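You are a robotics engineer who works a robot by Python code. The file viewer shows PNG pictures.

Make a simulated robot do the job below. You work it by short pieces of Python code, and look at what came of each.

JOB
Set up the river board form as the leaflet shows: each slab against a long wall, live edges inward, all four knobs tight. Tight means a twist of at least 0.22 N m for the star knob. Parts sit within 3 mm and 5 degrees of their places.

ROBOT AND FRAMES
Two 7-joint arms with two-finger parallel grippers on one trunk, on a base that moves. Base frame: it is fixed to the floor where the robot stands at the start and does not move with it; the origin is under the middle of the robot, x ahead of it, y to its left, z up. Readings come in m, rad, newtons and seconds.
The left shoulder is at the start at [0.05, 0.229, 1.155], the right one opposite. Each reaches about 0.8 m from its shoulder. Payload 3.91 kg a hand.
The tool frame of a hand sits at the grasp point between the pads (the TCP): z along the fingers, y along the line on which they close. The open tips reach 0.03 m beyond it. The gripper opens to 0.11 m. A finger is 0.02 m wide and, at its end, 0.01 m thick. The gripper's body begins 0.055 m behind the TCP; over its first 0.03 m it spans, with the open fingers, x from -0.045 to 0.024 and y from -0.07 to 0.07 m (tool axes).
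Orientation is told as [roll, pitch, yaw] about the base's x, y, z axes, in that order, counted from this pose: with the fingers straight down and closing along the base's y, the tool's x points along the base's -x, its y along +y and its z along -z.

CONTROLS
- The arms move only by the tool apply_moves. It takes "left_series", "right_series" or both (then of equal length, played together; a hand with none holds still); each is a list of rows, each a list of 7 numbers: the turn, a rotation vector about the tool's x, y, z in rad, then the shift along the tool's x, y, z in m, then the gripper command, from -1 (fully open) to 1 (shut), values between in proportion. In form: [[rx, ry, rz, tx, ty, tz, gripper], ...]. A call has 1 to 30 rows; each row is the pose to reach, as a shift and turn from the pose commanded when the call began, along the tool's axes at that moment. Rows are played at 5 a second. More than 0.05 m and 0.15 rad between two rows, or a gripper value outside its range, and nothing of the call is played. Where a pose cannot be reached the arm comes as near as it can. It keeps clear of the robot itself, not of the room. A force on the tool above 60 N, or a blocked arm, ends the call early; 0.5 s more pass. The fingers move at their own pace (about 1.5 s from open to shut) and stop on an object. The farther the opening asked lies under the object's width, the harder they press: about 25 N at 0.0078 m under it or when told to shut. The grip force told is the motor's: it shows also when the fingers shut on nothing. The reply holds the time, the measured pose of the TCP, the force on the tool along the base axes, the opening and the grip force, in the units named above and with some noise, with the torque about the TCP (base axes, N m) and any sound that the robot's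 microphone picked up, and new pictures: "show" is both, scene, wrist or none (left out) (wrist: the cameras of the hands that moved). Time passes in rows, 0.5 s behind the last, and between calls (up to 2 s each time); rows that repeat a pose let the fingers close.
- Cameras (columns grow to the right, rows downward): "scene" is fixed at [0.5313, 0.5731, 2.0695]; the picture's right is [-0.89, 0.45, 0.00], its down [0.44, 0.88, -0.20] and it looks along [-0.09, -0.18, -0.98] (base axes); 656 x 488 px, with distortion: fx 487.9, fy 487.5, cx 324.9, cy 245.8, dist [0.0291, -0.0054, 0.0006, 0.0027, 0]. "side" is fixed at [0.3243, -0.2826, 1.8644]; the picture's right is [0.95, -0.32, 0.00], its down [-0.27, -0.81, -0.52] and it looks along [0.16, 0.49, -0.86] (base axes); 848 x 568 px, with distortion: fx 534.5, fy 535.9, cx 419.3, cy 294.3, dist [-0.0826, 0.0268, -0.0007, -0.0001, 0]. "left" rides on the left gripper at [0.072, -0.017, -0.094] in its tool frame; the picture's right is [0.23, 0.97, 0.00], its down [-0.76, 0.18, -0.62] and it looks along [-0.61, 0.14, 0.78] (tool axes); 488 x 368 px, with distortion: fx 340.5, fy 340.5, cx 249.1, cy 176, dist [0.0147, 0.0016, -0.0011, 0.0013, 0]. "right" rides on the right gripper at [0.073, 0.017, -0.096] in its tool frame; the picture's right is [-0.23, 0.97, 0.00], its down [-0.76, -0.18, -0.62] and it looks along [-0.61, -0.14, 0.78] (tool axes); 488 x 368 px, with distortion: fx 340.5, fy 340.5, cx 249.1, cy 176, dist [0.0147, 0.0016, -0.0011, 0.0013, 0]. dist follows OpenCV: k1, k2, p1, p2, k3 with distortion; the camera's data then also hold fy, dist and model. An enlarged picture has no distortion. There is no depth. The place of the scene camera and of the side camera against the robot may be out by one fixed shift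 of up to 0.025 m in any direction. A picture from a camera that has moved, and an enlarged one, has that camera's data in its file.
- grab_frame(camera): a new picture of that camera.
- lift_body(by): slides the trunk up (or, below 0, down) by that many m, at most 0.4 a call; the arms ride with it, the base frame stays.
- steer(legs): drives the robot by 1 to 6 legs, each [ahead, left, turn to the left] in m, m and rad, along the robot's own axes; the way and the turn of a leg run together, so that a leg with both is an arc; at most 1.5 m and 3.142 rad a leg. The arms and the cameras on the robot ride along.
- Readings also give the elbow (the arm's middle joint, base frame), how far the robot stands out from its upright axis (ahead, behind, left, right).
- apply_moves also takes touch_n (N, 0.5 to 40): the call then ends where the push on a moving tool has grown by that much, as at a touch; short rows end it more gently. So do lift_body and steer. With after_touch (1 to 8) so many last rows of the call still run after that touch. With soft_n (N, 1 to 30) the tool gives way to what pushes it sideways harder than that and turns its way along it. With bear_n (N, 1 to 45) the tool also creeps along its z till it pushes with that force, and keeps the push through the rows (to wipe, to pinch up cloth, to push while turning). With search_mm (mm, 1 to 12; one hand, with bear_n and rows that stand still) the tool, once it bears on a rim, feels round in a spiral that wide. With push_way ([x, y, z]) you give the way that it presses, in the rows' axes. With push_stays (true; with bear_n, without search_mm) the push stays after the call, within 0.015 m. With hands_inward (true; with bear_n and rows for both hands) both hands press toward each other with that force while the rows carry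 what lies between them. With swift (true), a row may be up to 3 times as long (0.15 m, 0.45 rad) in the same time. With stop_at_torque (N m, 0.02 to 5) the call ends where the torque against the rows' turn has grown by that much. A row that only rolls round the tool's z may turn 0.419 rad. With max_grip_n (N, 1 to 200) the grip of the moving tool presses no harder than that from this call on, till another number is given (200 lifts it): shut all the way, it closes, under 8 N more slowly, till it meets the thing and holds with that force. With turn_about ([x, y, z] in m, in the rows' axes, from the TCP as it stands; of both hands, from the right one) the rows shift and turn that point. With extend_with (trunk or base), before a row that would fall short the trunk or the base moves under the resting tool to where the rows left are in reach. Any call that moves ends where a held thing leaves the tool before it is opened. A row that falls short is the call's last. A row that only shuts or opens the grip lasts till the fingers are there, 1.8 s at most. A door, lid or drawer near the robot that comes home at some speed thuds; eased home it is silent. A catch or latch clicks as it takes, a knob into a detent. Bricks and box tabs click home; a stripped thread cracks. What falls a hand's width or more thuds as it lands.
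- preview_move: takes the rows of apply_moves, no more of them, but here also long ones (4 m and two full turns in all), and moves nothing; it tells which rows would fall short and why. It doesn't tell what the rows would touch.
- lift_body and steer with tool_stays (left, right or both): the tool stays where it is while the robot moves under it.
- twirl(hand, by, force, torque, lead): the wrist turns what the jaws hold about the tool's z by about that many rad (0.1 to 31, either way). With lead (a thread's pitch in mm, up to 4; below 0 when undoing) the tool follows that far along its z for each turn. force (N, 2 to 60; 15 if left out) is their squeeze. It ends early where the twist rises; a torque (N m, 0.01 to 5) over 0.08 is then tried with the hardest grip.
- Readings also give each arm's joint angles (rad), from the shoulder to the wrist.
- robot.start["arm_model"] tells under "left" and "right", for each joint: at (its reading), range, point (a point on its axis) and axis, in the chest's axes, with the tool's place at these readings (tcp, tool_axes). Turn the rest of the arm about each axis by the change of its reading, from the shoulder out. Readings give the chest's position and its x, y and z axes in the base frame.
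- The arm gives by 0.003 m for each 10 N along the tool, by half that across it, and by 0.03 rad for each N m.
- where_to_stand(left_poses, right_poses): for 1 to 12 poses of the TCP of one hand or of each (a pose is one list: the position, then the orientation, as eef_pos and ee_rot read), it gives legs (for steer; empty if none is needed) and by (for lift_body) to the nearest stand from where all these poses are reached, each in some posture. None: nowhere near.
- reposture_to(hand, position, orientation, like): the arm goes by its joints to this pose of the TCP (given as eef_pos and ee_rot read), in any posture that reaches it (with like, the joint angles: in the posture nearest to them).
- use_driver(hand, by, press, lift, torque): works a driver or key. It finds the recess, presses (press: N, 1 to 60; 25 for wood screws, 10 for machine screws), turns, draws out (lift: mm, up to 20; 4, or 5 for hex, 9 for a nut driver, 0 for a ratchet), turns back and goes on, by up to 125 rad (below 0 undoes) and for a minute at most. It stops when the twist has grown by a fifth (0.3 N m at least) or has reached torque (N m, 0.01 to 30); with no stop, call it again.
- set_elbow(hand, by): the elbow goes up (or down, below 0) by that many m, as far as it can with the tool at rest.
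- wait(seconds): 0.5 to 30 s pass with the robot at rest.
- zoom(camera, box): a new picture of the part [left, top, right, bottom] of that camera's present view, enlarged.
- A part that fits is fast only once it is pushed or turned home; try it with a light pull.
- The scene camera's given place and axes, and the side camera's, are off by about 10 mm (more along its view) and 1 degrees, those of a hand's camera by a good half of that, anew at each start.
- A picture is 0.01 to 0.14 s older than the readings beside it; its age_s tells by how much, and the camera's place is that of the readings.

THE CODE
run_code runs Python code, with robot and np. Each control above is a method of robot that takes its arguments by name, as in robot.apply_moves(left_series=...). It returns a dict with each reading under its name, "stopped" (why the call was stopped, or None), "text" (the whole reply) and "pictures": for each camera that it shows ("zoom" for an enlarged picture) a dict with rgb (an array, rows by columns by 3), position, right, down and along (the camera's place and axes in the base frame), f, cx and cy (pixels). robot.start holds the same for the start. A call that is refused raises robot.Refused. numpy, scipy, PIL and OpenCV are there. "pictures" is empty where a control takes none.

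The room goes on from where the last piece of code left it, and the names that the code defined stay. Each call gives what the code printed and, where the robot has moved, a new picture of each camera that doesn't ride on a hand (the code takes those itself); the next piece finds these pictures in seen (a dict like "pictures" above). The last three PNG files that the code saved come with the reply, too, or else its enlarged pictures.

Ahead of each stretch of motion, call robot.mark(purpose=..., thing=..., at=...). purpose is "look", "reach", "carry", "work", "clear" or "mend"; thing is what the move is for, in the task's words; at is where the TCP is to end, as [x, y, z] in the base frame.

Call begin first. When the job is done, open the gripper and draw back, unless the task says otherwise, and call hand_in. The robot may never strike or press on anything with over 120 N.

Request:
begin()

```text
The code runs in /workdir/runs/start0.
t: 0.0
left_eef_pos: [0.3395, 0.382, 1.1985]
left_ee_rot: [0.0, -0.003, 0.002]
left_force: [0.5, 0.1, 0.2]
left_ft_torque: [0.02, -0.01, 0.0]
left_gripper_width: 0.1099
left_gripper_force: 0.0
left_joint angles: [0.035, 2.15, 0.335, 1.838, 2.234, -1.723, 0.412]
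left_elbow: [0.0612, 0.4841, 1.3288]
right_eef_pos: [0.4172, 0.0028, 1.1673]
right_ee_rot: [-0.001, 0.0, 0.001]
right_force: [0.0, 0.5, 0.1]
right_ft_torque: [-0.02, -0.02, 0.0]
right_gripper_width: 0.1098
right_gripper_force: 0.1
right_joint angles: [1.869, 0.188, -1.295, 1.473, -1.293, 1.918, -1.768]
right_elbow: [0.3435, -0.2698, 1.2509]
trunk travel left (down, up): [-0.375, 0.128]
robot x, y, heading: [-0.0006, 0.0011, -0.002]
stands out: [0.462, 0.295, 0.557, 0.332]
chest position: [0.0008, -0.0, 1.1545]
chest axes: [[1.0, 0.0, 0.0], [0.0, 1.0, 0.0], [0.0, 0.0, 1.0]]
at 0 s; pictures: scene, side
```

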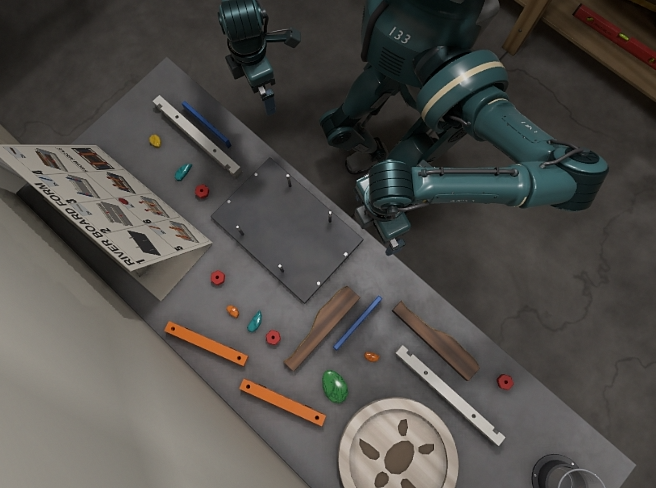

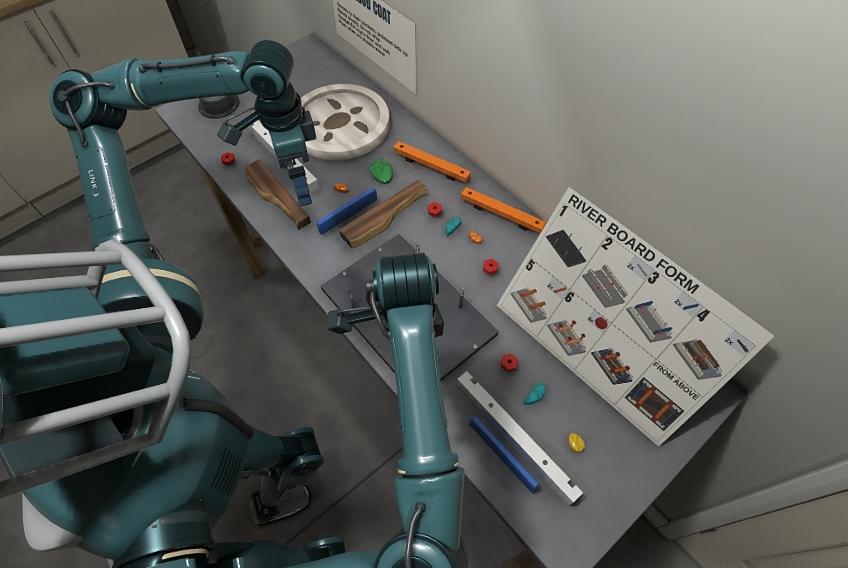

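```python
from PIL import Image
import cv2, json
def sv(p,name):
    Image.fromarray(p['rgb'] if isinstance(p,dict) else p).save(name)
print(robot.start.keys())
r=robot.zoom(camera='side',box=[490,180,780,450]); sv(r['pictures']['zoom'],'a.png'); print(r['text'])
r=robot.zoom(camera='side',box=[530,215,670,340]); sv(r['pictures']['zoom'],'b.png')
r=robot.zoom(camera='side',box=[620,280,760,400]); sv(r['pictures']['zoom'],'c.png')
print(r['pictures']['zoom'].keys(), r['pictures']['zoom']['rgb'].shape)
```

```text
dict_keys(['stopped', 'text', 't', 'left_eef_pos', 'left_ee_rot', 'left_force', 'left_ft_torque', 'left_gripper_width', 'left_gripper_force', 'left_joint angles', 'left_elbow', 'right_eef_pos', 'right_ee_rot', 'right_force', 'right_ft_torque', 'right_gripper_width', 'right_gripper_force', 'right_joint angles', 'right_elbow', 'trunk travel left (down, up)', 'robot x, y, heading', 'stands out', 'chest position', 'chest axes', 'pictures', 'arm_model'])
2.04 times; it has an f, cx and cy of its own
dict_keys(['position', 'right', 'down', 'along', 'f', 'cx', 'cy', 'age_s', 'rgb']) (572, 848, 3)
at 0 s; pictures: a.png, b.png, c.png
```

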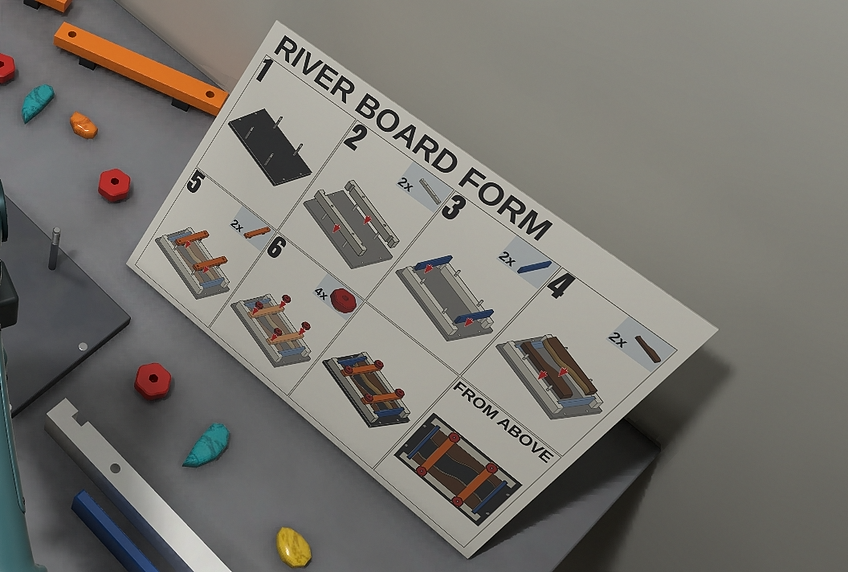

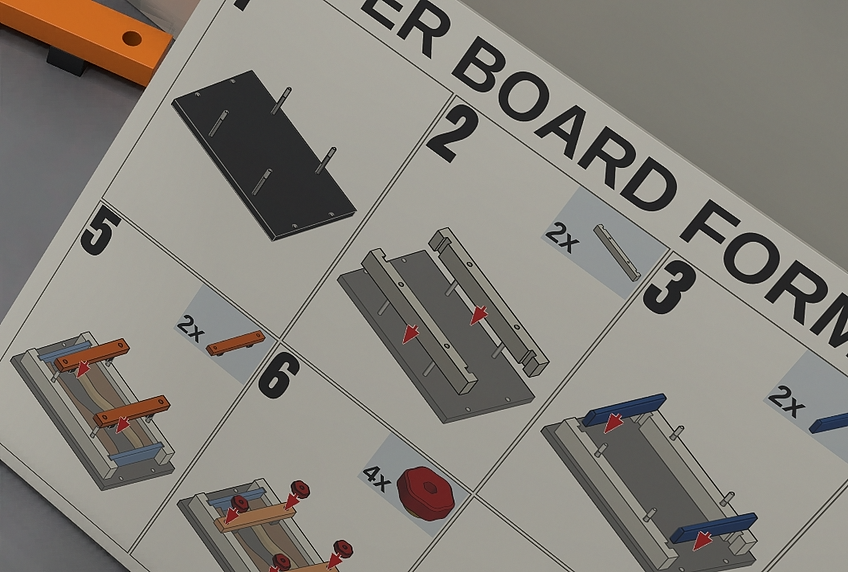

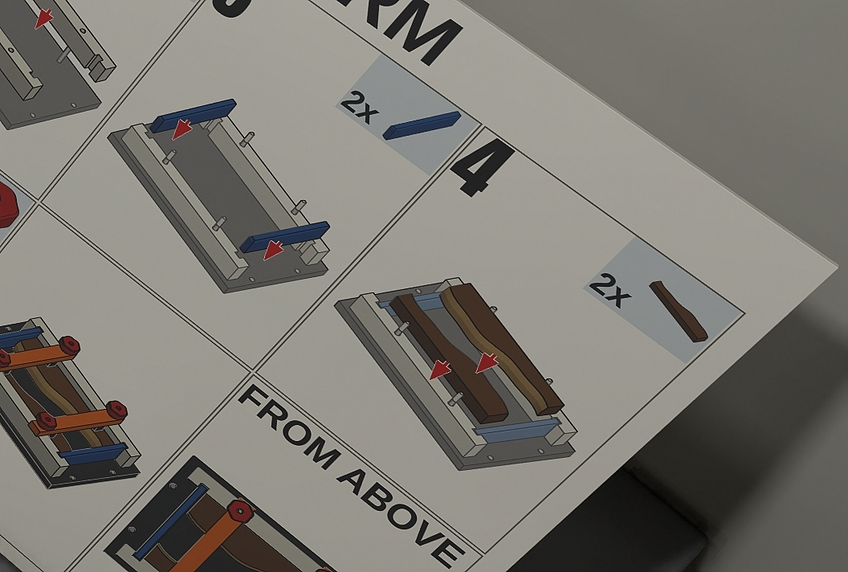

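```python
r=robot.zoom(camera='side',box=[580,340,700,440]); sv(r['pictures']['zoom'],'a.png'); print(r['text'])
r=robot.zoom(camera='side',box=[500,270,620,370]); sv(r['pictures']['zoom'],'b.png')
r=robot.zoom(camera='scene',box=[0,130,160,250]); sv(r['pictures']['zoom'],'c.png')
print(robot.start['arm_model'])
for k,v in robot.start['pictures'].items(): print(k,{a:b for a,b in v.items() if a!='rgb'})
```

```text
5.52 times; it has an f, cx and cy of its own
{'left': {'at': [0.03508, 2.15042, 0.33475, 1.83853, 2.23455, -1.72247, 0.41277], 'range': [[-1.15192, 2.96706], [-0.40143, 2.56563], [-2.56563, 2.56563], [0.03491, 2.51327], [-2.86234, 2.86234], [-2.00713, 2.00713], [-3.00197, 3.00197]], 'point': [[0.05, 0.1646, 0.0], [0.05, 0.229, 0.0], [0.0482, 0.3068, 0.0509], [0.0627, 0.4848, 0.1758], [0.1543, 0.462, 0.2026], [0.3391, 0.3815, 0.2336], [0.3392, 0.3815, 0.1786]], 'axis': [[0.0, -1.0, 0.0], [0.9994, 0.0, 0.0351], [0.0192, -0.8367, -0.5473], [0.3561, 0.5173, -0.7782], [-0.9061, 0.3949, -0.152], [-0.3995, -0.9167, -0.0005], [-0.0011, -0.0001, 1.0]], 'slides': [False, False, False, False, False, False, False], 'tcp': [0.3393, 0.3815, 0.0436], 'tool_axes': [[-1.0, -0.0018, -0.0011], [-0.0018, 1.0, 0.0001], [0.0011, 0.0001, -1.0]]}, 'right': {'at': [1.86977, 0.18815, -1.29538, 1.47236, -1.29381, 1.91742, -1.76749], 'range': [[-1.15192, 2.96706], [-0.40143, 2.56563], [-2.56563, 2.56563], [0.03491, 2.51327], [-2.86234, 2.86234], [-2.00713, 2.00713], [-3.00197, 3.00197]], 'point': [[0.05, -0.1646, 0.0], [0.05, -0.229, 0.0], [0.1373, -0.2464, 0.0269], [0.3429, -0.2681, 0.0959], [0.379, -0.1851, 0.1337], [0.4165, 0.0031, 0.203], [0.4165, 0.0031, 0.148]], 'axis': [[0.0, -1.0, 0.0], [0.2945, 0.0, -0.9557], [0.9388, -0.187, 0.2893], [-0.332, -0.2671, 0.9047], [0.1838, 0.9224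, 0.3397], [-0.9807, 0.1954, 0.0001], [-0.0001, 0.0001, -1.0]], 'slides': [False, False, False, False, False, False, False], 'tcp': [0.4165, 0.0031, 0.013], 'tool_axes': [[-1.0, 0.0, 0.0001], [0.0, 1.0, 0.0001], [-0.0001, 0.0001, -1.0]]}}
scene {'position': array([0.5313, 0.5731, 2.0695]), 'right': array([-0.8928,  0.4504,  0.    ]), 'down': array([ 0.4414,  0.8751, -0.1984]), 'along': array([-0.0893, -0.1771, -0.9801]), 'f': 487.9, 'cx': 324.9, 'cy': 245.8, 'fy': 487.5, 'dist': array([ 0.0291, -0.0054,  0.0006,  0.0027,  0.    ]), 'model': 'radial', 'age_s': 0.028}
right {'position': array([0.3437, 0.0212, 1.2641]), 'right': array([2.278e-01, 9.738e-01, 6.000e-04]), 'down': array([ 0.7615, -0.1785,  0.623 ]), 'along': array([ 0.6068, -0.1415, -0.7822]), 'f': 340.5, 'cx': 249.1, 'cy': 176.0, 'fy': 340.5, 'dist': array([ 0.0147,  0.0016, -0.0011,  0.0013,  0.    ]), 'model': 'radial', 'age_s': 0.046}
left {'position': array([0.2679, 0.3649, 1.2939]), 'right': array([-0.2283,  0.9736, -0.0014]), 'down': array([0.7606, 0.1792, 0.6239]), 'along': array([ 0.6077,  0.1415, -0.7815]), 'f': 340.5, 'cx': 249.1, 'cy': 176.0, 'fy': 340.5, 'dist': array([ 0.0147,  0.0016, -0.0011,  0.0013,  0.    ]), 'model': 'radial', 'age_s': 0.015}
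side {'position': array([ 0.3243, -0.2826,  1.8644]), 'right': array([ 0.9485, -0.3168,  0.    ]), 'down': array([-0.2714, -0.8124, -0.5161]), 'along': array([ 0.1635,  0.4895, -0.8565]), 'f': 534.5, 'cx': 419.3, 'cy': 294.3, 'fy': 535.9, 'dist': array([-0.0826,  0.0268, -0.0007, -0.0001,  0.    ]), 'model': 'radial', 'age_s': 0.039}
at 0 s; pictures: a.png, b.png, c.png
```

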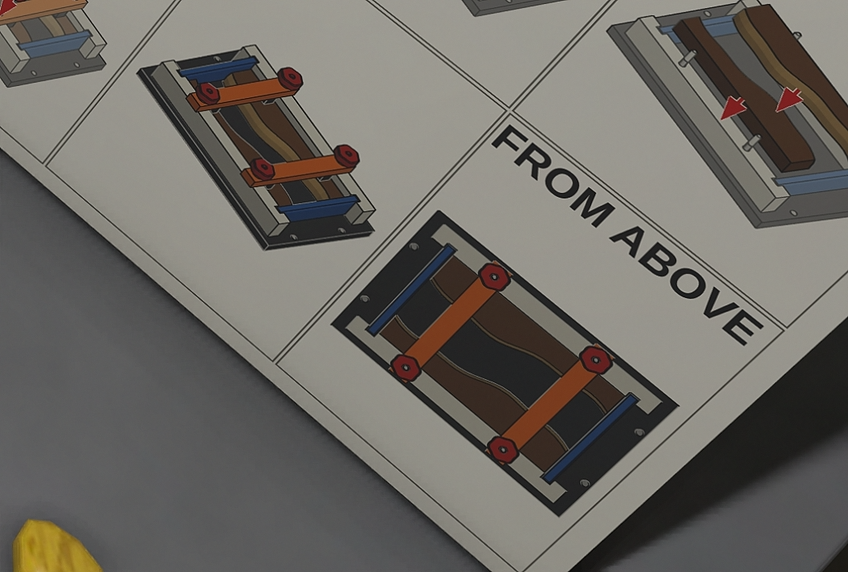

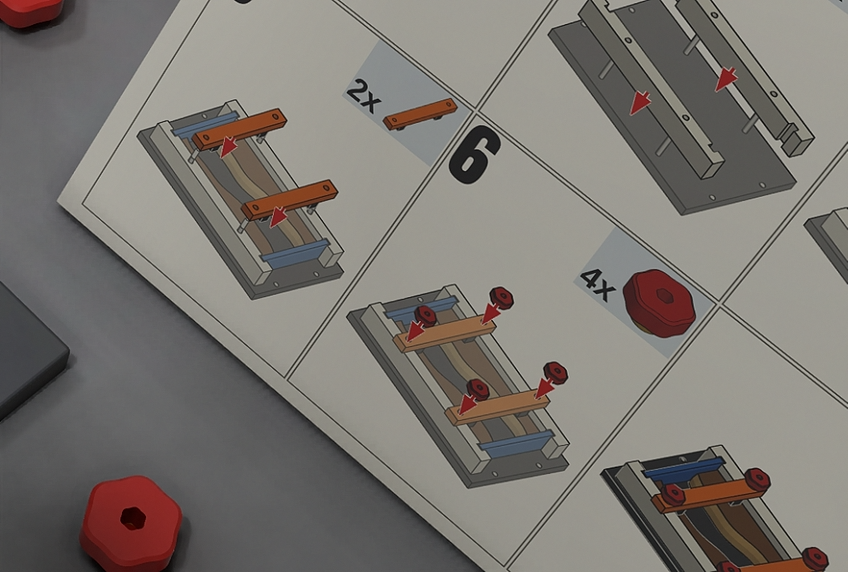

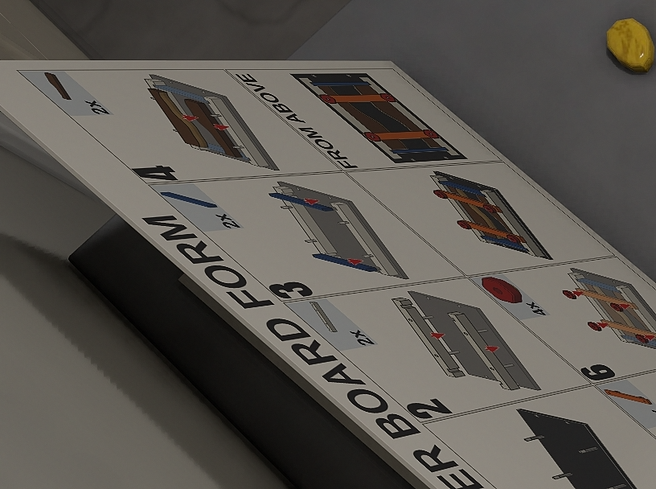

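```python
r=robot.zoom(camera='scene',box=[190,145,390,310]); sv(r['pictures']['zoom'],'a.png'); print(r['text'])
r=robot.zoom(camera='scene',box=[270,270,530,460]); sv(r['pictures']['zoom'],'b.png')
r=robot.zoom(camera='scene',box=[140,260,360,440]); sv(r['pictures']['zoom'],'c.png')
```

```text
2.96 times; it has an f, cx and cy of its own
at 0 s; pictures: a.png, b.png, c.png
```

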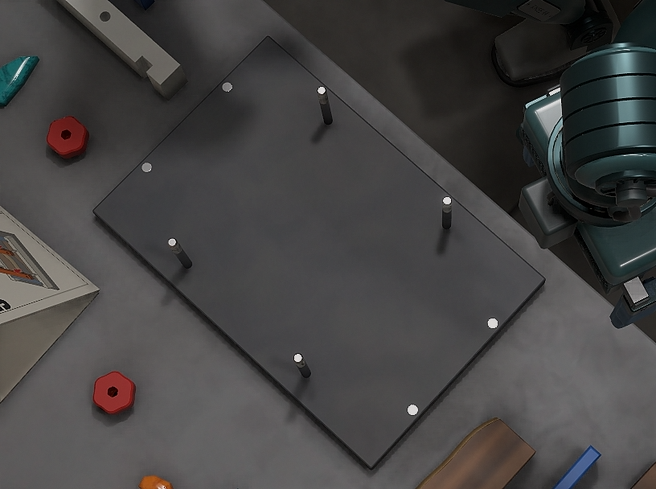

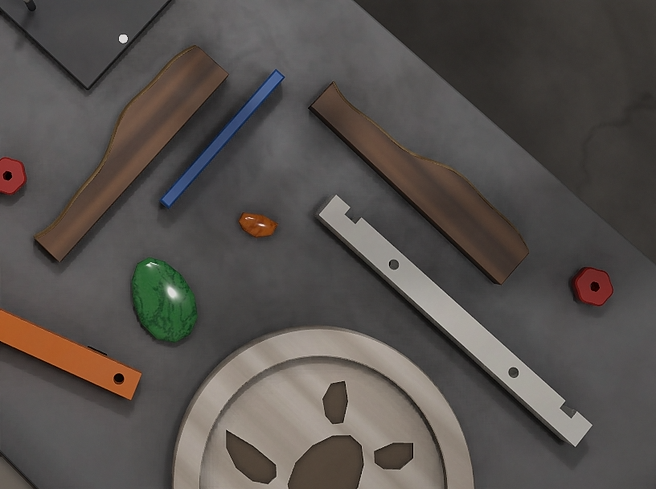

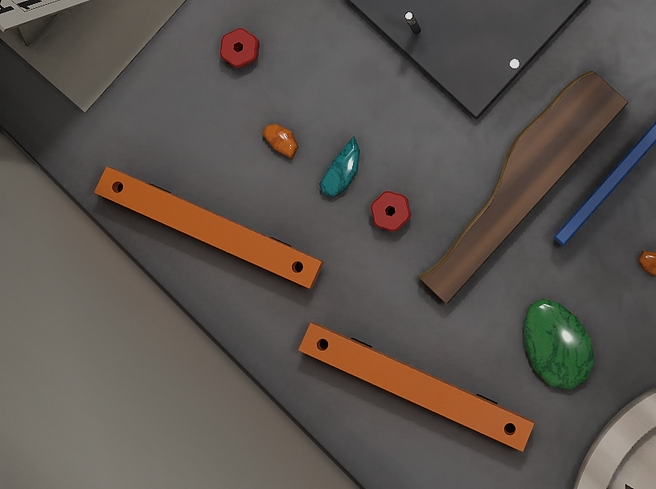

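```python
r=robot.grab_frame(camera='left'); sv(r['pictures']['left'],'a.png'); L0=r['pictures']['left']
r=robot.grab_frame(camera='right'); sv(r['pictures']['right'],'b.png'); R0=r['pictures']['right']
r=robot.zoom(camera='scene',box=[130,80,270,210]); sv(r['pictures']['zoom'],'c.png')
```

```text
at 0 s; pictures: a.png, b.png, c.png
```

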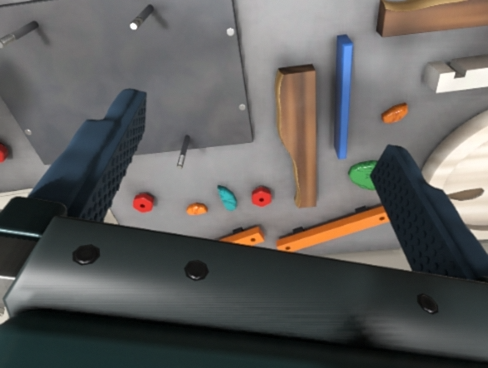

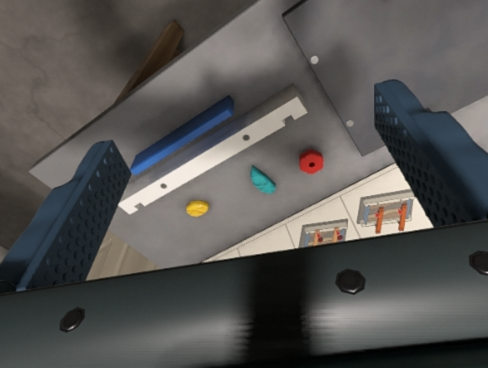

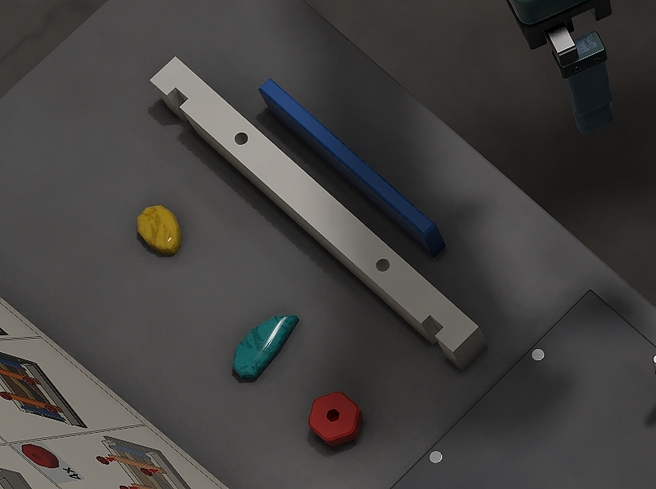

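```python
r=robot.zoom(camera='side',box=[440,340,600,520]); sv(r['pictures']['zoom'],'a.png')
r=robot.zoom(camera='side',box=[310,220,510,400]); sv(r['pictures']['zoom'],'b.png')
r=robot.zoom(camera='side',box=[210,110,450,270]); sv(r['pictures']['zoom'],'c.png')
```

```text
at 0 s; pictures: a.png, b.png, c.png
```

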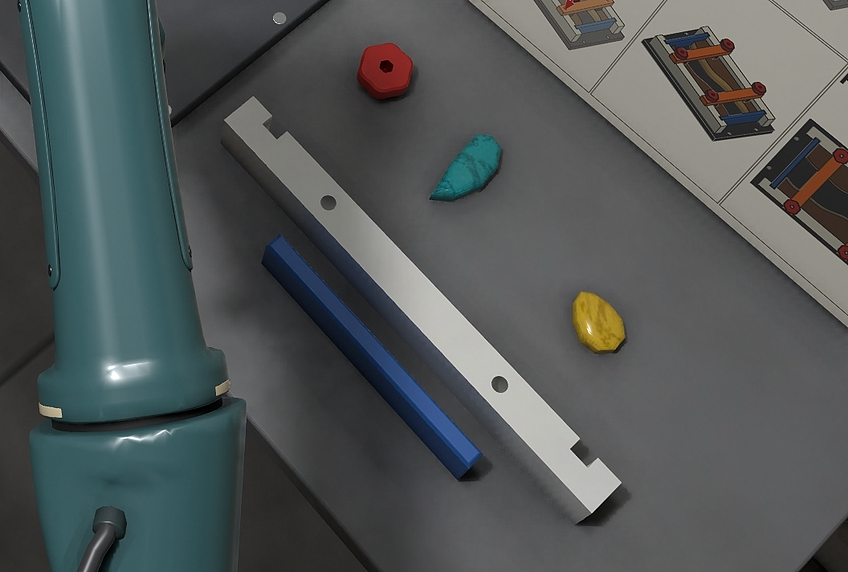

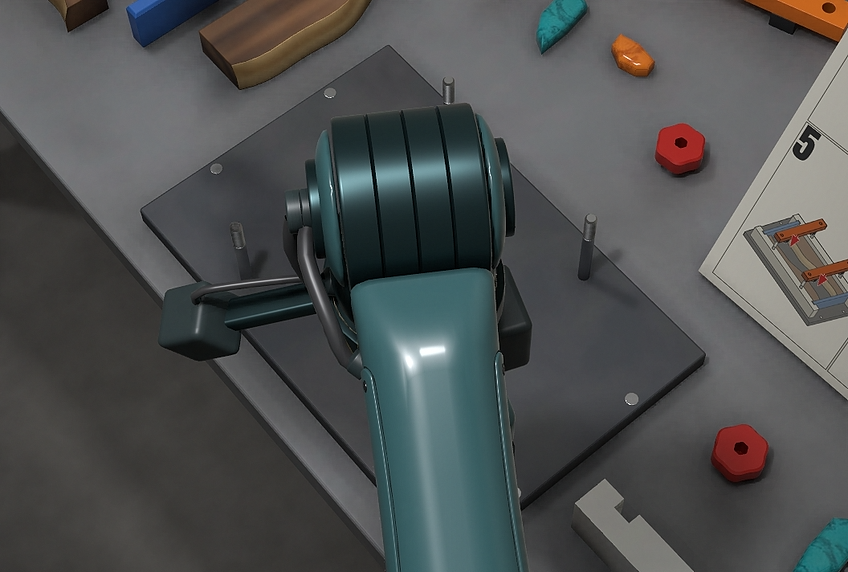

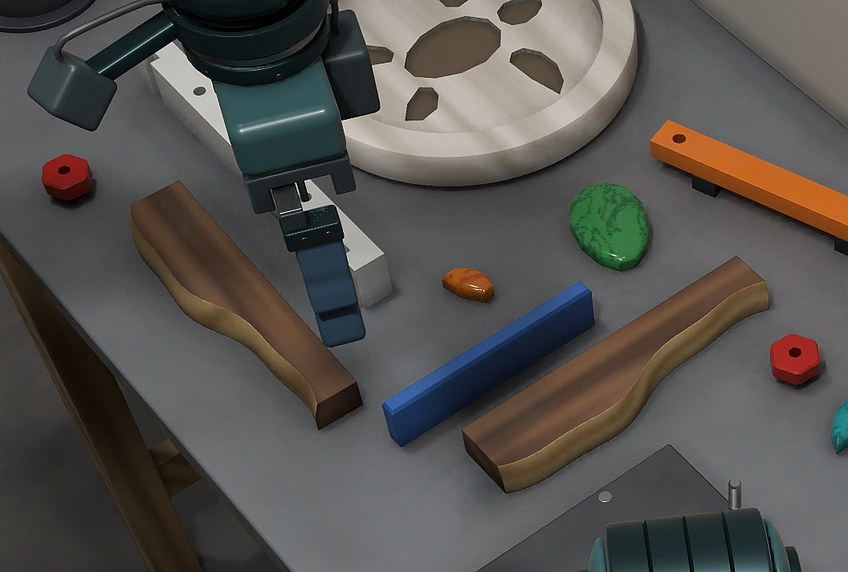

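```python
from scipy.spatial.transform import Rotation as Rot
from scipy.optimize import least_squares
np.set_printoptions(precision=4,suppress=True,linewidth=160)
def camR(p): # columns right, down, along (orthonormalised)
    M=np.array([p['right'],p['down'],p['along']]).T
    U,_,Vt=np.linalg.svd(M); return U@Vt
def norm_xy(p,uv):
    uv=np.array(uv,float).reshape(-1,1,2)
    K=np.array([[p['f'],0,p['cx']],[0,p.get('fy',p['f']),p['cy']],[0,0,1]])
    d=np.array(p.get('dist',np.zeros(5)),float)
    return cv2.undistortPoints(uv,K,d).reshape(-1,2)
def ray(p,uv):
    x=norm_xy(p,uv)[0]; d=camR(p)@np.array([x[0],x[1],1]); return np.array(p['position'],float),d/np.linalg.norm(d)
def onz(p,uv,z):
    o,d=ray(p,uv); return o+d*(z-o[2])/d[2]
def tri(*obs):
    A=np.zeros((3,3));b=np.zeros(3);rs=[]
    for p,uv in obs:
        o,d=ray(p,uv);M=np.eye(3)-np.outer(d,d);A+=M;b+=M@o;rs.append((o,M))
    X=np.linalg.solve(A,b); return X,[round(float(np.linalg.norm(M@(X-o))),4) for o,M in rs]
def proj(p,X):
    X=np.array(X,float).reshape(-1,3)
    c=(X-np.array(p['position']))@camR(p)
    K=np.array([[p['f'],0,p['cx']],[0,p.get('fy',p['f']),p['cy']],[0,0,1]])
    d=np.array(p.get('dist',np.zeros(5)),float)
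    uv,_=cv2.projectPoints(c,np.zeros(3),np.zeros(3),K,d); return uv.reshape(-1,2)
def Z(cam,box):
    return robot.zoom(camera=cam,box=[int(b) for b in box])['pictures']['zoom']
S0=robot.start['pictures']['scene'];D0=robot.start['pictures']['side']
pairs={'knobA':((202,191),(509,361)),'knobB':((218,278),(491,265)),'knobC':((273,338),(435,208)),'knobD':((505,382),(227,157)),
'stud_fr':((243,226),(462,290))}
for k,(a,b) in pairs.items(): print(k,tri((S0,a),(D0,b)))
print(tri((S0,(202,191)),(R0,(311,164))),tri((D0,(509,361)),(R0,(311,164))))
print(tri((S0,(273,338)),(L0,(262,197))),tri((D0,(435,208)),(L0,(262,197))))
```

```text
knobA (array([0.6398, 0.0822, 0.8604]), [0.0001, 0.0001])
knobB (array([0.6941, 0.3093, 0.8664]), [0.0013, 0.0013])
knobC (array([0.6318, 0.5038, 0.8686]), [0.0047, 0.0047])
knobD (array([0.179 , 0.8429, 0.8644]), [0.0104, 0.0104])
stud_fr (array([0.5851, 0.234 , 0.9303]), [0.0039, 0.0039])
(array([0.6521, 0.0577, 0.8448]), [0.0196, 0.0196]) (array([0.6107, 0.0469, 0.9305]), [0.0109, 0.0109])
(array([0.6427, 0.489 , 0.8556]), [0.0138, 0.0138]) (array([0.6112, 0.4681, 0.9066]), [0.0061, 0.0061])
at 0 s; pictures: none, as the robot has not moved
```

```python
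from scipy import ndimage as ndi
SZ={'scene':(656,488),'side':(848,568),'left':(488,368),'right':(488,368)}
def zoom_at(cam,uv,k=6):
    W,H=SZ[cam]; w=W/k;h=H/k
    l=min(max(uv[0]-w/2,0),W-w);t=min(max(uv[1]-h/2,0),H-h)
    return Z(cam,[round(l),round(t),round(l+w),round(t+h)])
def toz(p,z,uv):
    o,d=ray(p,uv); return proj(z,o+d)[0]
def fromz(p,z,uv):
    o,d=ray(z,uv); return proj(p,np.array(p['position'])+d)[0]
def crop(z,c,R=70,s=2):
    M=np.array([[s,0,s*(R-c[0])],[0,s,s*(R-c[1])]],float)
    return cv2.warpAffine(z['rgb'],M,(2*R*s,2*R*s),flags=cv2.INTER_CUBIC)
def blob(z,c,sign,R=30,frac=0.5):
    g=z['rgb'].astype(float).max(2) if sign<0 else z['rgb'].astype(float).mean(2)
    g=ndi.gaussian_filter(g,1.0)*sign
    yy,xx=np.mgrid[:g.shape[0],:g.shape[1]]; rr=np.hypot(xx-c[0],yy-c[1])
    m=rr<R*0.55
    i=np.argmax(np.where(m,g,-1e9)); py,px=np.unravel_index(i,g.shape)
    rr=np.hypot(xx-px,yy-py)
    bg=np.median(g[(rr<R*0.9)&(rr>R*0.6)])
    lab,_=ndi.label((g>bg+(g[py,px]-bg)*frac)&(rr<R))
    mk=ndi.binary_fill_holes(lab==lab[py,px])
    return np.array([xx[mk].mean(),yy[mk].mean()]),mk
def montage(tiles,n=5):
    h,w=tiles[0].shape[:2]
    rows=(len(tiles)+n-1)//n
    out=np.zeros((rows*h,n*w,3),np.uint8)
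    for i,t in enumerate(tiles): out[i//n*h:(i//n+1)*h,i%n*w:(i%n+1)*w]=t
    return out
def feats(cam,p,fl,R=40,s=2):
    res={};tiles=[]
    for name,(uv,sign,*rest) in fl.items():
        z=zoom_at(cam,uv); c=toz(p,z,uv)
        e,mk=blob(z,c,sign,*rest)
        z2=dict(z); im=z['rgb'].copy(); im[mk^ndi.binary_erosion(mk)]=(0,255,0); z2['rgb']=im
        t=crop(z2,e,R,s); cv2.putText(t,name,(2,12),0,0.45,(255,255,0),1); tiles.append(t)
        res[name]=fromz(p,z,e)
    return res,montage(tiles,6)
fs={'kA':((202,191),-1,20),'kB':((218,278),-1,20),'kC':((273,338),-1,20),'kD':((505.5,383),-1,20),
'b_nr':((256,174.5),1,26),'b_fr':((229,201.5),1,26),'b_nl':((345.7,254),1,26),'b_fl':((318.7,283.5),1,26),
's_nr':((288,175.5),1,22,0.7),'s_nl':((330.3,213),1,22,0.7),'s_fr':((237.5,227),1,22,0.7),'s_fl':((280,266),1,22,0.7),
'w1a':((177,117),-1,22),'w1b':((215,150.5),-1,22),'w2a':((426,375),-1,22),'w2b':((472.5,416.5),-1,22),
'o1a':((172.7,329),-1,24),'o1b':((238.8,358.3),-1,24),'o2a':((248,387),-1,24),'o2b':((317,418),-1,24)}
FS,m=feats('scene',S0,fs); sv(m,'a.png')
fd={'kA':((509.5,361),-1,24),'kB':((491,265),-1,24),'kC':((435,208),-1,24),'kD':((227.5,157),-1,22),
'b_fr':((475,346),1,26),'b_nl':((345,273),1,26),'b_fl':((381,249),1,26),
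'w1a':((545.5,462),-1,28),'w1b':((491.5,405),-1,28),'w2b':((265,135),-1,22),
'o1a':((532,224),-1,24),'o1b':((470,194),-1,24),'o2a':((462,174),-1,24),'o2b':((402,149),-1,24)}
FD,m=feats('side',D0,fd); sv(m,'b.png')
print(FS,FD)
```

```text
{'kA': array([201.3783, 190.408 ]), 'kB': array([217.2128, 277.2135]), 'kC': array([272.9566, 337.3137]), 'kD': array([505.8594, 381.9582]), 'b_nr': array([255.8821, 174.3583]), 'b_fr': array([228.7289, 201.534 ]), 'b_nl': array([345.485 , 254.0872]), 'b_fl': array([318.4921, 283.3226]), 's_nr': array([287.7032, 175.5167]), 's_nl': array([330.0747, 212.7139]), 's_fr': array([237.2882, 226.7357]), 's_fl': array([279.7415, 265.7267]), 'w1a': array([176.8976, 116.8089]), 'w1b': array([214.5787, 150.5399]), 'w2a': array([425.578 , 372.6965]), 'w2b': array([473.5537, 415.9492]), 'o1a': array([173.008 , 328.5595]), 'o1b': array([239.0591, 357.8704]), 'o2a': array([248.2255, 386.4031]), 'o2b': array([316.8879, 417.4978])} {'kA': array([509.6485, 361.2675]), 'kB': array([490.8711, 264.8708]), 'kC': array([434.9275, 207.4555]), 'kD': array([226.9697, 156.6488]), 'b_fr': array([475.3106, 345.8712]), 'b_nl': array([343.5473, 273.5786]), 'b_fl': array([380.1814, 249.1989]), 'w1a': array([545.0012, 462.4848]), 'w1b': array([490.8308, 405.203 ]), 'w2b': array([265.2124, 133.823 ]), 'o1a': array([530.9444, 227.8255]), 'o1b': array([469.9564, 193.0114]), 'o2a': array([462.2022, 172.1139]), 'o2b': array([401.5669, 146.2952])}
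at 0 s; pictures: a.png, b.png
```

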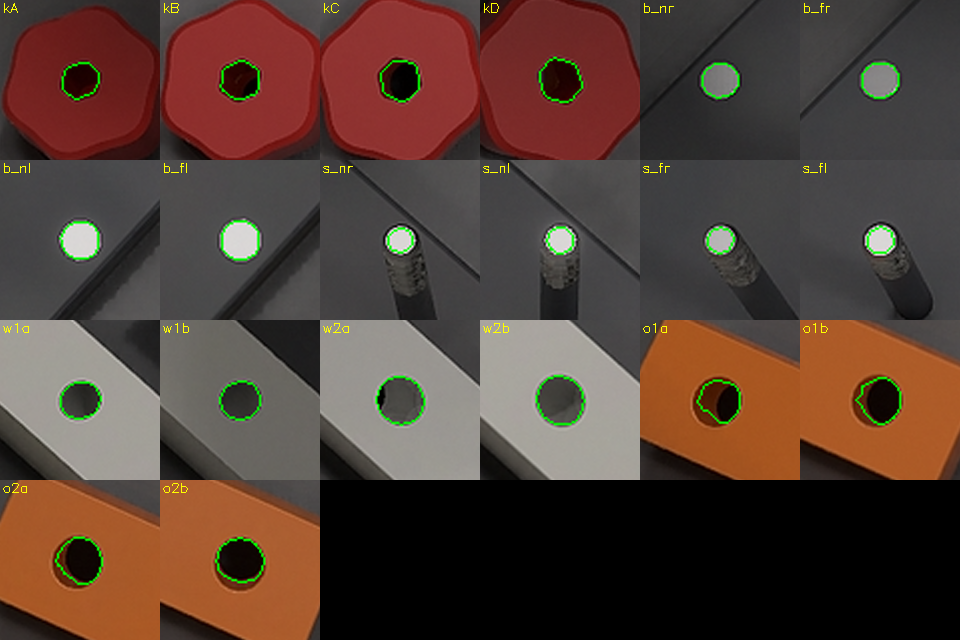

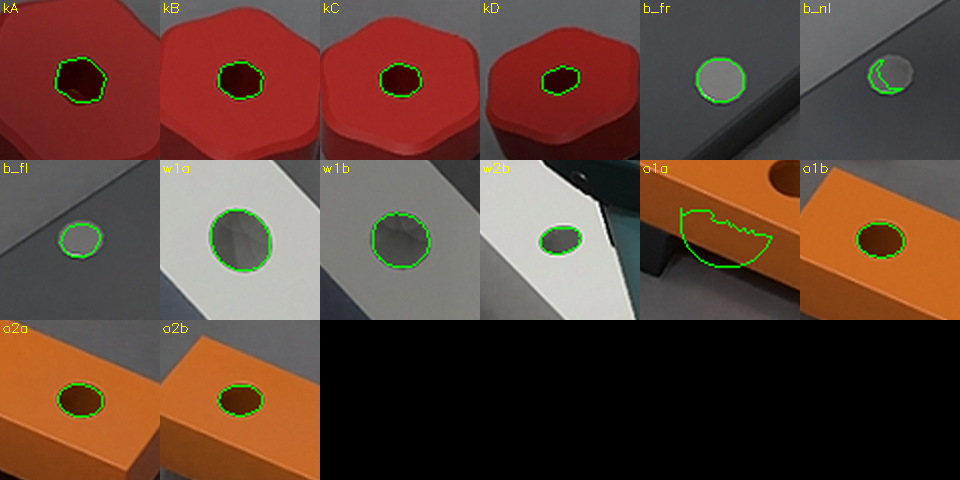

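```python
f2,m1=feats('scene',S0,{k:(tuple(FS[k]),-1,26,0.18) for k in ['o1a','o1b','o2a','o2b']}); FS.update(f2)
f2,m2=feats('side',D0,{'o1a':((535.5,223),-1,24,0.4),'b_nl':((344,273.4),1,24,0.25),'s_fr':((462.4,289.5),1,16,0.7),'s_fl':((417,243.5),1,16,0.7),'s_nl':((350.5,290),1,16,0.7)}); FD.update(f2)
sv(np.vstack([m1,m2]),'a.png')
sv(Z('left',[0,0,300,226]),'b.png'); sv(Z('right',[100,0,400,226]),'c.png')
```

```text
at 0 s; pictures: a.png, b.png, c.png
```

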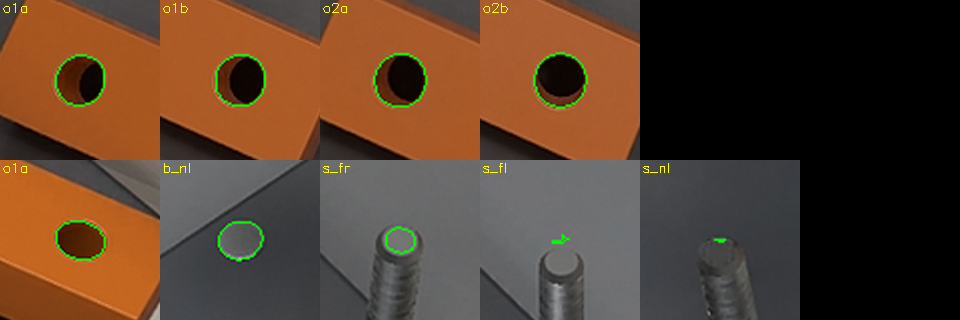

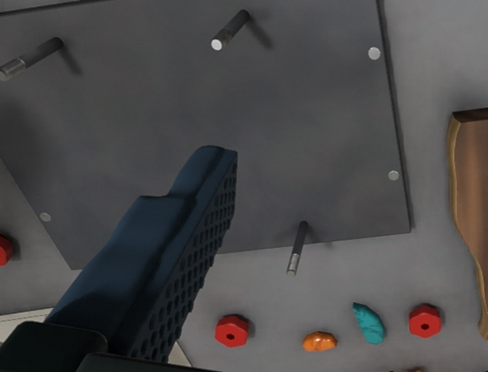

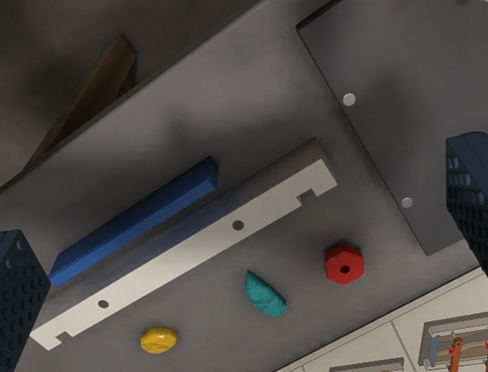

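```python
FD['s_fl']=FD['s_fl']+np.array([0.08,1.9]); FD['s_nl']=FD['s_nl']+np.array([-0.08,1.33])
FL,m1=feats('left',L0,{'b_nl':((230.5,31.5),1,40),'b_fl':((242.5,107),1,36),'b_fr':((27,132),1,36),'s_nl':((133,26),1,30,0.6),'kB':((143.5,204),-1,24),'kC':((262,200),-1,24),'o1b':((255,237),-1,26,0.3),'o2a':((288,247),-1,26,0.3)})
FR,m2=feats('right',R0,{'b_nr':((314.5,60),1,40),'b_fr':((350,123.5),1,36),'kA':((312,165),-1,26),'w1b':((246.5,137.5),-1,36),'w1a':((163.5,185.5),-1,36)})
sv(np.vstack([m1,m2]),'a.png')
```

```text
at 0 s; pictures: a.png
```

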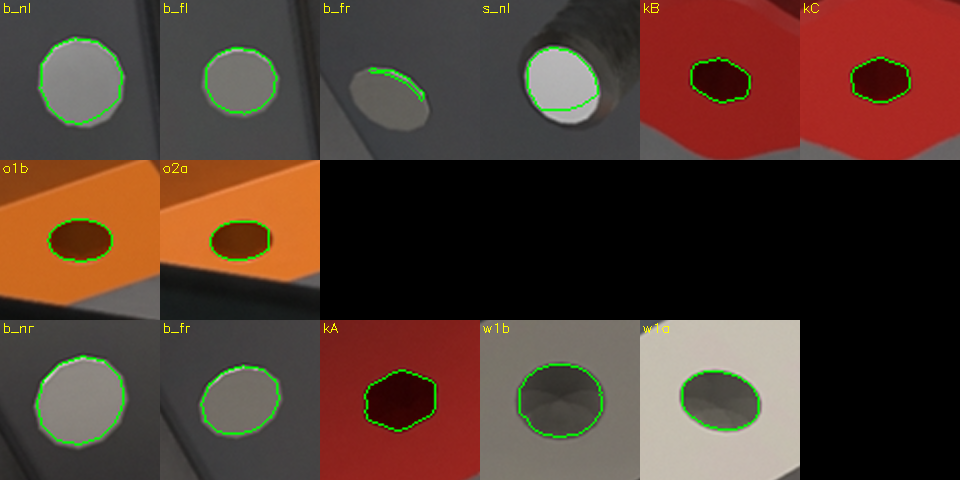

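```python
FL['b_fr']=FL['b_fr']+np.array([-5.5,9.5])/6; FL['s_nl']=FL['s_nl']+np.array([1,2.5])/6
def strip(p): return {k:v for k,v in p.items() if k!='rgb'}
VIEWS=[('scene',strip(S0),FS),('side',strip(D0),FD),('left',strip(L0),FL),('right',strip(R0),FR)]
CAL={c:np.zeros(6) for c in SZ}
def corr(cam,p,d=None):
    d=CAL[cam] if d is None else d
    R=camR(p); q=dict(p); q['position']=np.array(p['position'])+R@d[:3]
    R2=R@Rot.from_rotvec(d[3:]).as_matrix(); q['right'],q['down'],q['along']=R2.T
    return q
GROUPS=[['kA','kB','kC','kD'],['b_nr','b_fr','b_nl','b_fl'],['s_nr','s_fr','s_nl','s_fl'],['w1a','w1b','w2a','w2b'],['o1a','o1b','o2a','o2b']]
PT={}
EXTRA=[]  # extra residual functions of (points, cal)
def BA(verbose=True):
    global PT,CAL,COV,NAMES
    names=sorted({k for _,_,f in VIEWS for k in f}); cams=list(SZ); NAMES=names
    X0=[]
    for n in names:
        if n in PT: X0.append(PT[n]); continue
        ob=[(corr(c,p),f[n]) for c,p,f in VIEWS if n in f]
        X0.append(tri(*ob)[0] if len(ob)>1 else onz(*ob[0],0.88))
    nh=[i for i,v in enumerate(VIEWS) if v[0] in('left','right')]
    x0=np.r_[np.concatenate([CAL[c] for c in cams]),np.zeros(3),np.zeros(6*len(nh)),np.ravel(X0)]
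    pre=[(c,np.array(p['position']),camR(p),[names.index(k) for k in f],norm_xy(p,list(f.values())),p['f']) for c,p,f in VIEWS]
    o=27+6*len(nh)
    def res(x,rep=False):
        cal={c:x[6*i:6*i+6] for i,c in enumerate(cams)}; sh=x[24:27]; X=x[o:].reshape(-1,3); P=dict(zip(names,X)); r=[]
        for i,(c,pos,R,idx,xy,f) in enumerate(pre):
            d=cal[c].copy()
            if i in nh:
                j=27+6*nh.index(i); d=d+x[j:j+6]; r+=[x[j:j+3]/0.0004,x[j+3:j+6]/0.0015]
            C=(X[idx]-pos-R@d[:3])@(R@Rot.from_rotvec(d[3:]).as_matrix())
            e=(C[:,:2]/C[:,2:]-xy)*f
            if rep: print(i,c,'rms px %.2f'%np.sqrt((e**2).mean()),{names[k]:np.round(v,1).tolist() for k,v in zip(idx,e) if np.abs(v).max()>0.6})
            r.append(e.ravel()/(0.15 if i not in nh else 0.3))
        for c in ('scene','side'):
            R=camR(S0 if c=='scene' else D0)
            r+=[(cal[c][:3]-R.T@sh)/np.array([.007,.007,.014]),cal[c][3:]/0.012]
        r.append(sh/0.012)
        for c in ('left','right'): r+=[cal[c][:3]/0.004,cal[c][3:]/0.007]
        for g in GROUPS:
            z=np.array([P[k][2] for k in g if k in P]); r.append((z-z.mean())/0.0002)
        for a in ('s','b'):
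            r.append((P[a+'_nr']+P[a+'_fl']-P[a+'_nl']-P[a+'_fr'])[:2]/0.0002)
            r.append([(np.linalg.norm(P[a+'_nr']-P[a+'_fl'])-np.linalg.norm(P[a+'_nl']-P[a+'_fr']))/0.0002])
        r.append((sum(P['s_'+k]-P['b_'+k] for k in('nr','nl','fr','fl'))/4)[:2]/0.0002)
        for e in EXTRA: r.append(np.atleast_1d(e(P,cal)))
        return np.concatenate(r)
    s=least_squares(res,x0,x_scale=0.01,loss='soft_l1',f_scale=2.0)
    x=s.x; CAL={c:x[6*i:6*i+6].copy() for i,c in enumerate(cams)}; PT=dict(zip(names,x[o:].reshape(-1,3).copy()))
    COV=np.linalg.pinv(s.jac.T@s.jac); sd=np.sqrt(np.diag(COV))
    if verbose:
        res(x,True); print('cost',s.cost,'shift',x[24:27])
        for i,c in enumerate(cams): print(c,CAL[c],'sd',sd[6*i:6*i+6])
        for n,v in zip(names,sd[o:].reshape(-1,3)): print(n,PT[n],v)
BA()
D=lambda a,b:np.linalg.norm(PT[a]-PT[b])
print(D('s_nr','s_nl'),D('s_nr','s_fr'),D('w1a','w1b'),D('w2a','w2b'),D('o1a','o1b'),D('o2a','o2b'),D('b_nr','b_nl'),D('b_nr','b_fr'))
```

```text
0 scene rms px 0.02 {}
1 side rms px 0.04 {}
2 left rms px 0.06 {}
3 right rms px 0.05 {}
cost 8.543274016732607 shift [ 0.0064 -0.0099 -0.0008]
scene [-0.0104 -0.0045 -0.0068  0.0172 -0.0052  0.0003] sd [0.0046 0.0049 0.0099 0.0022 0.0025 0.0042]
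side [ 0.0118  0.0112 -0.0035 -0.006   0.0072  0.0129] sd [0.0045 0.0042 0.0091 0.0022 0.0026 0.0038]
left [-0.003  -0.0004 -0.0064 -0.0005  0.0032 -0.0004] sd [0.0037 0.0032 0.0037 0.0031 0.0034 0.0037]
right [ 0.0061 -0.0015  0.0037  0.0037  0.0037  0.0057] sd [0.0042 0.0032 0.0036 0.0055 0.0049 0.0041]
b_fl [0.4824 0.4031 0.8671] [0.0039 0.004  0.0058]
b_fr [0.5949 0.107  0.8671] [0.0045 0.004  0.0058]
b_nl [0.3879 0.3673 0.8671] [0.0035 0.0038 0.0058]
b_nr [0.5004 0.0711 0.8671] [0.0039 0.004  0.0058]
kA [0.6455 0.0499 0.8732] [0.0049 0.0043 0.0058]
kB [0.7014 0.2764 0.8732] [0.0054 0.0039 0.0058]
kC [0.6404 0.472  0.8732] [0.005  0.0046 0.0058]
kD [0.1931 0.8115 0.8732] [0.0045 0.0073 0.0058]
o1a [0.8471 0.3449 0.8818] [0.0067 0.0043 0.0058]
o1b [0.7331 0.4797 0.8818] [0.0058 0.0047 0.0058]
o2a [0.7408 0.5491 0.8818] [0.0059 0.0052 0.0058]
o2b [0.627  0.684  0.8818] [0.0052 0.0062 0.0058]
s_fl [0.5489 0.3345 0.9415] [0.0042 0.0038 0.0051]
s_fr [0.5992 0.2025 0.9416] [0.0045 0.0038 0.0051]
s_nl [0.3838 0.2717 0.9415] [0.0034 0.0036 0.0051]
s_nr [0.434  0.1397 0.9415] [0.0036 0.0037 0.0051]
w1a [ 0.6196 -0.159   0.8912] [0.0049 0.0058 0.0056]
w1b [ 0.5694 -0.0269  0.8912] [0.0044 0.0047 0.0056]
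w2a [0.3539 0.7074 0.8912] [0.004  0.0063 0.0056]
w2b [0.3033 0.8393 0.8912] [0.0044 0.0075 0.0056]
0.14121216678355905 0.1766720038557825 0.14124683281082143 0.14126434414123434 0.17647554853202185 0.1764800066760013 0.31681135454752063 0.10101627020056461
at 0 s; pictures: none, as the robot has not moved
```

```python
def plate():
    global PC,PU,PV,PYAW
    PC=sum(PT['s_'+k] for k in('nr','nl','fr','fl'))/4
    v=(PT['s_fr']+PT['s_fl']-PT['s_nr']-PT['s_nl'])[:2]; u=(PT['s_nl']+PT['s_fl']-PT['s_nr']-PT['s_fr'])[:2]
    v=v+np.array([u[1],-u[0]]); PYAW=np.arctan2(v[1],v[0]); PV=np.array([np.cos(PYAW),np.sin(PYAW),0]); PU=np.array([-PV[1],PV[0],0])
plate(); print(PC,np.degrees(PYAW))
def ortho(cam,p,c,yaw,z,W,H,res=0.0005,grid=0.01,gain=1.3,corrected=False):
    # picture: up = direction yaw, left = yaw+90deg
    a=np.array([np.cos(yaw),np.sin(yaw),0]); b=np.array([-a[1],a[0],0])
    nw,nh=int(W/res),int(H/res); jj,ii=np.meshgrid(np.arange(nw),np.arange(nh))
    X=np.array([c[0],c[1],z])+(-(ii-nh/2)*res)[...,None]*a+(-(jj-nw/2)*res)[...,None]*b
    q=p if corrected else corr(cam,p)
    uv=proj(q,X.reshape(-1,3)).reshape(nh,nw,2).astype(np.float32)
    im=cv2.remap(p['rgb'],uv[...,0],uv[...,1],cv2.INTER_CUBIC); im=np.clip(im*gain,0,255).astype(np.uint8)
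    if grid:
        for k in range(-int(W/2/grid),int(W/2/grid)+1):
            x=int(round(nw/2-k*grid/res)); cv2.line(im,(x,0),(x,8 if k%5 else 14),(255,255,0),1)
            if k%5==0: cv2.putText(im,'%d'%round(k*grid*1000),(x-10,26),0,0.4,(255,255,0),1)
        for k in range(-int(H/2/grid),int(H/2/grid)+1):
            y=int(round(nh/2-k*grid/res)); cv2.line(im,(0,y),(8 if k%5 else 14,y),(255,255,0),1)
            if k%5==0: cv2.putText(im,'%d'%round(k*grid*1000),(16,y+4),0,0.4,(255,255,0),1)
    return im
zz=Z('scene',[130,60,560,470])
sv(ortho('scene',S0,PC+0.12*PU+0.1*PV,PYAW,0.87,1.4,0.7,0.001,0.02),'a.png')
sv(ortho('scene',S0,(0.4,0.35),0,0.87,1.6,1.3,0.0016,0.02),'b.png')
```

```text
[0.4915 0.2371 0.9415] 20.822014525102453
at 0 s; pictures: a.png, b.png
```

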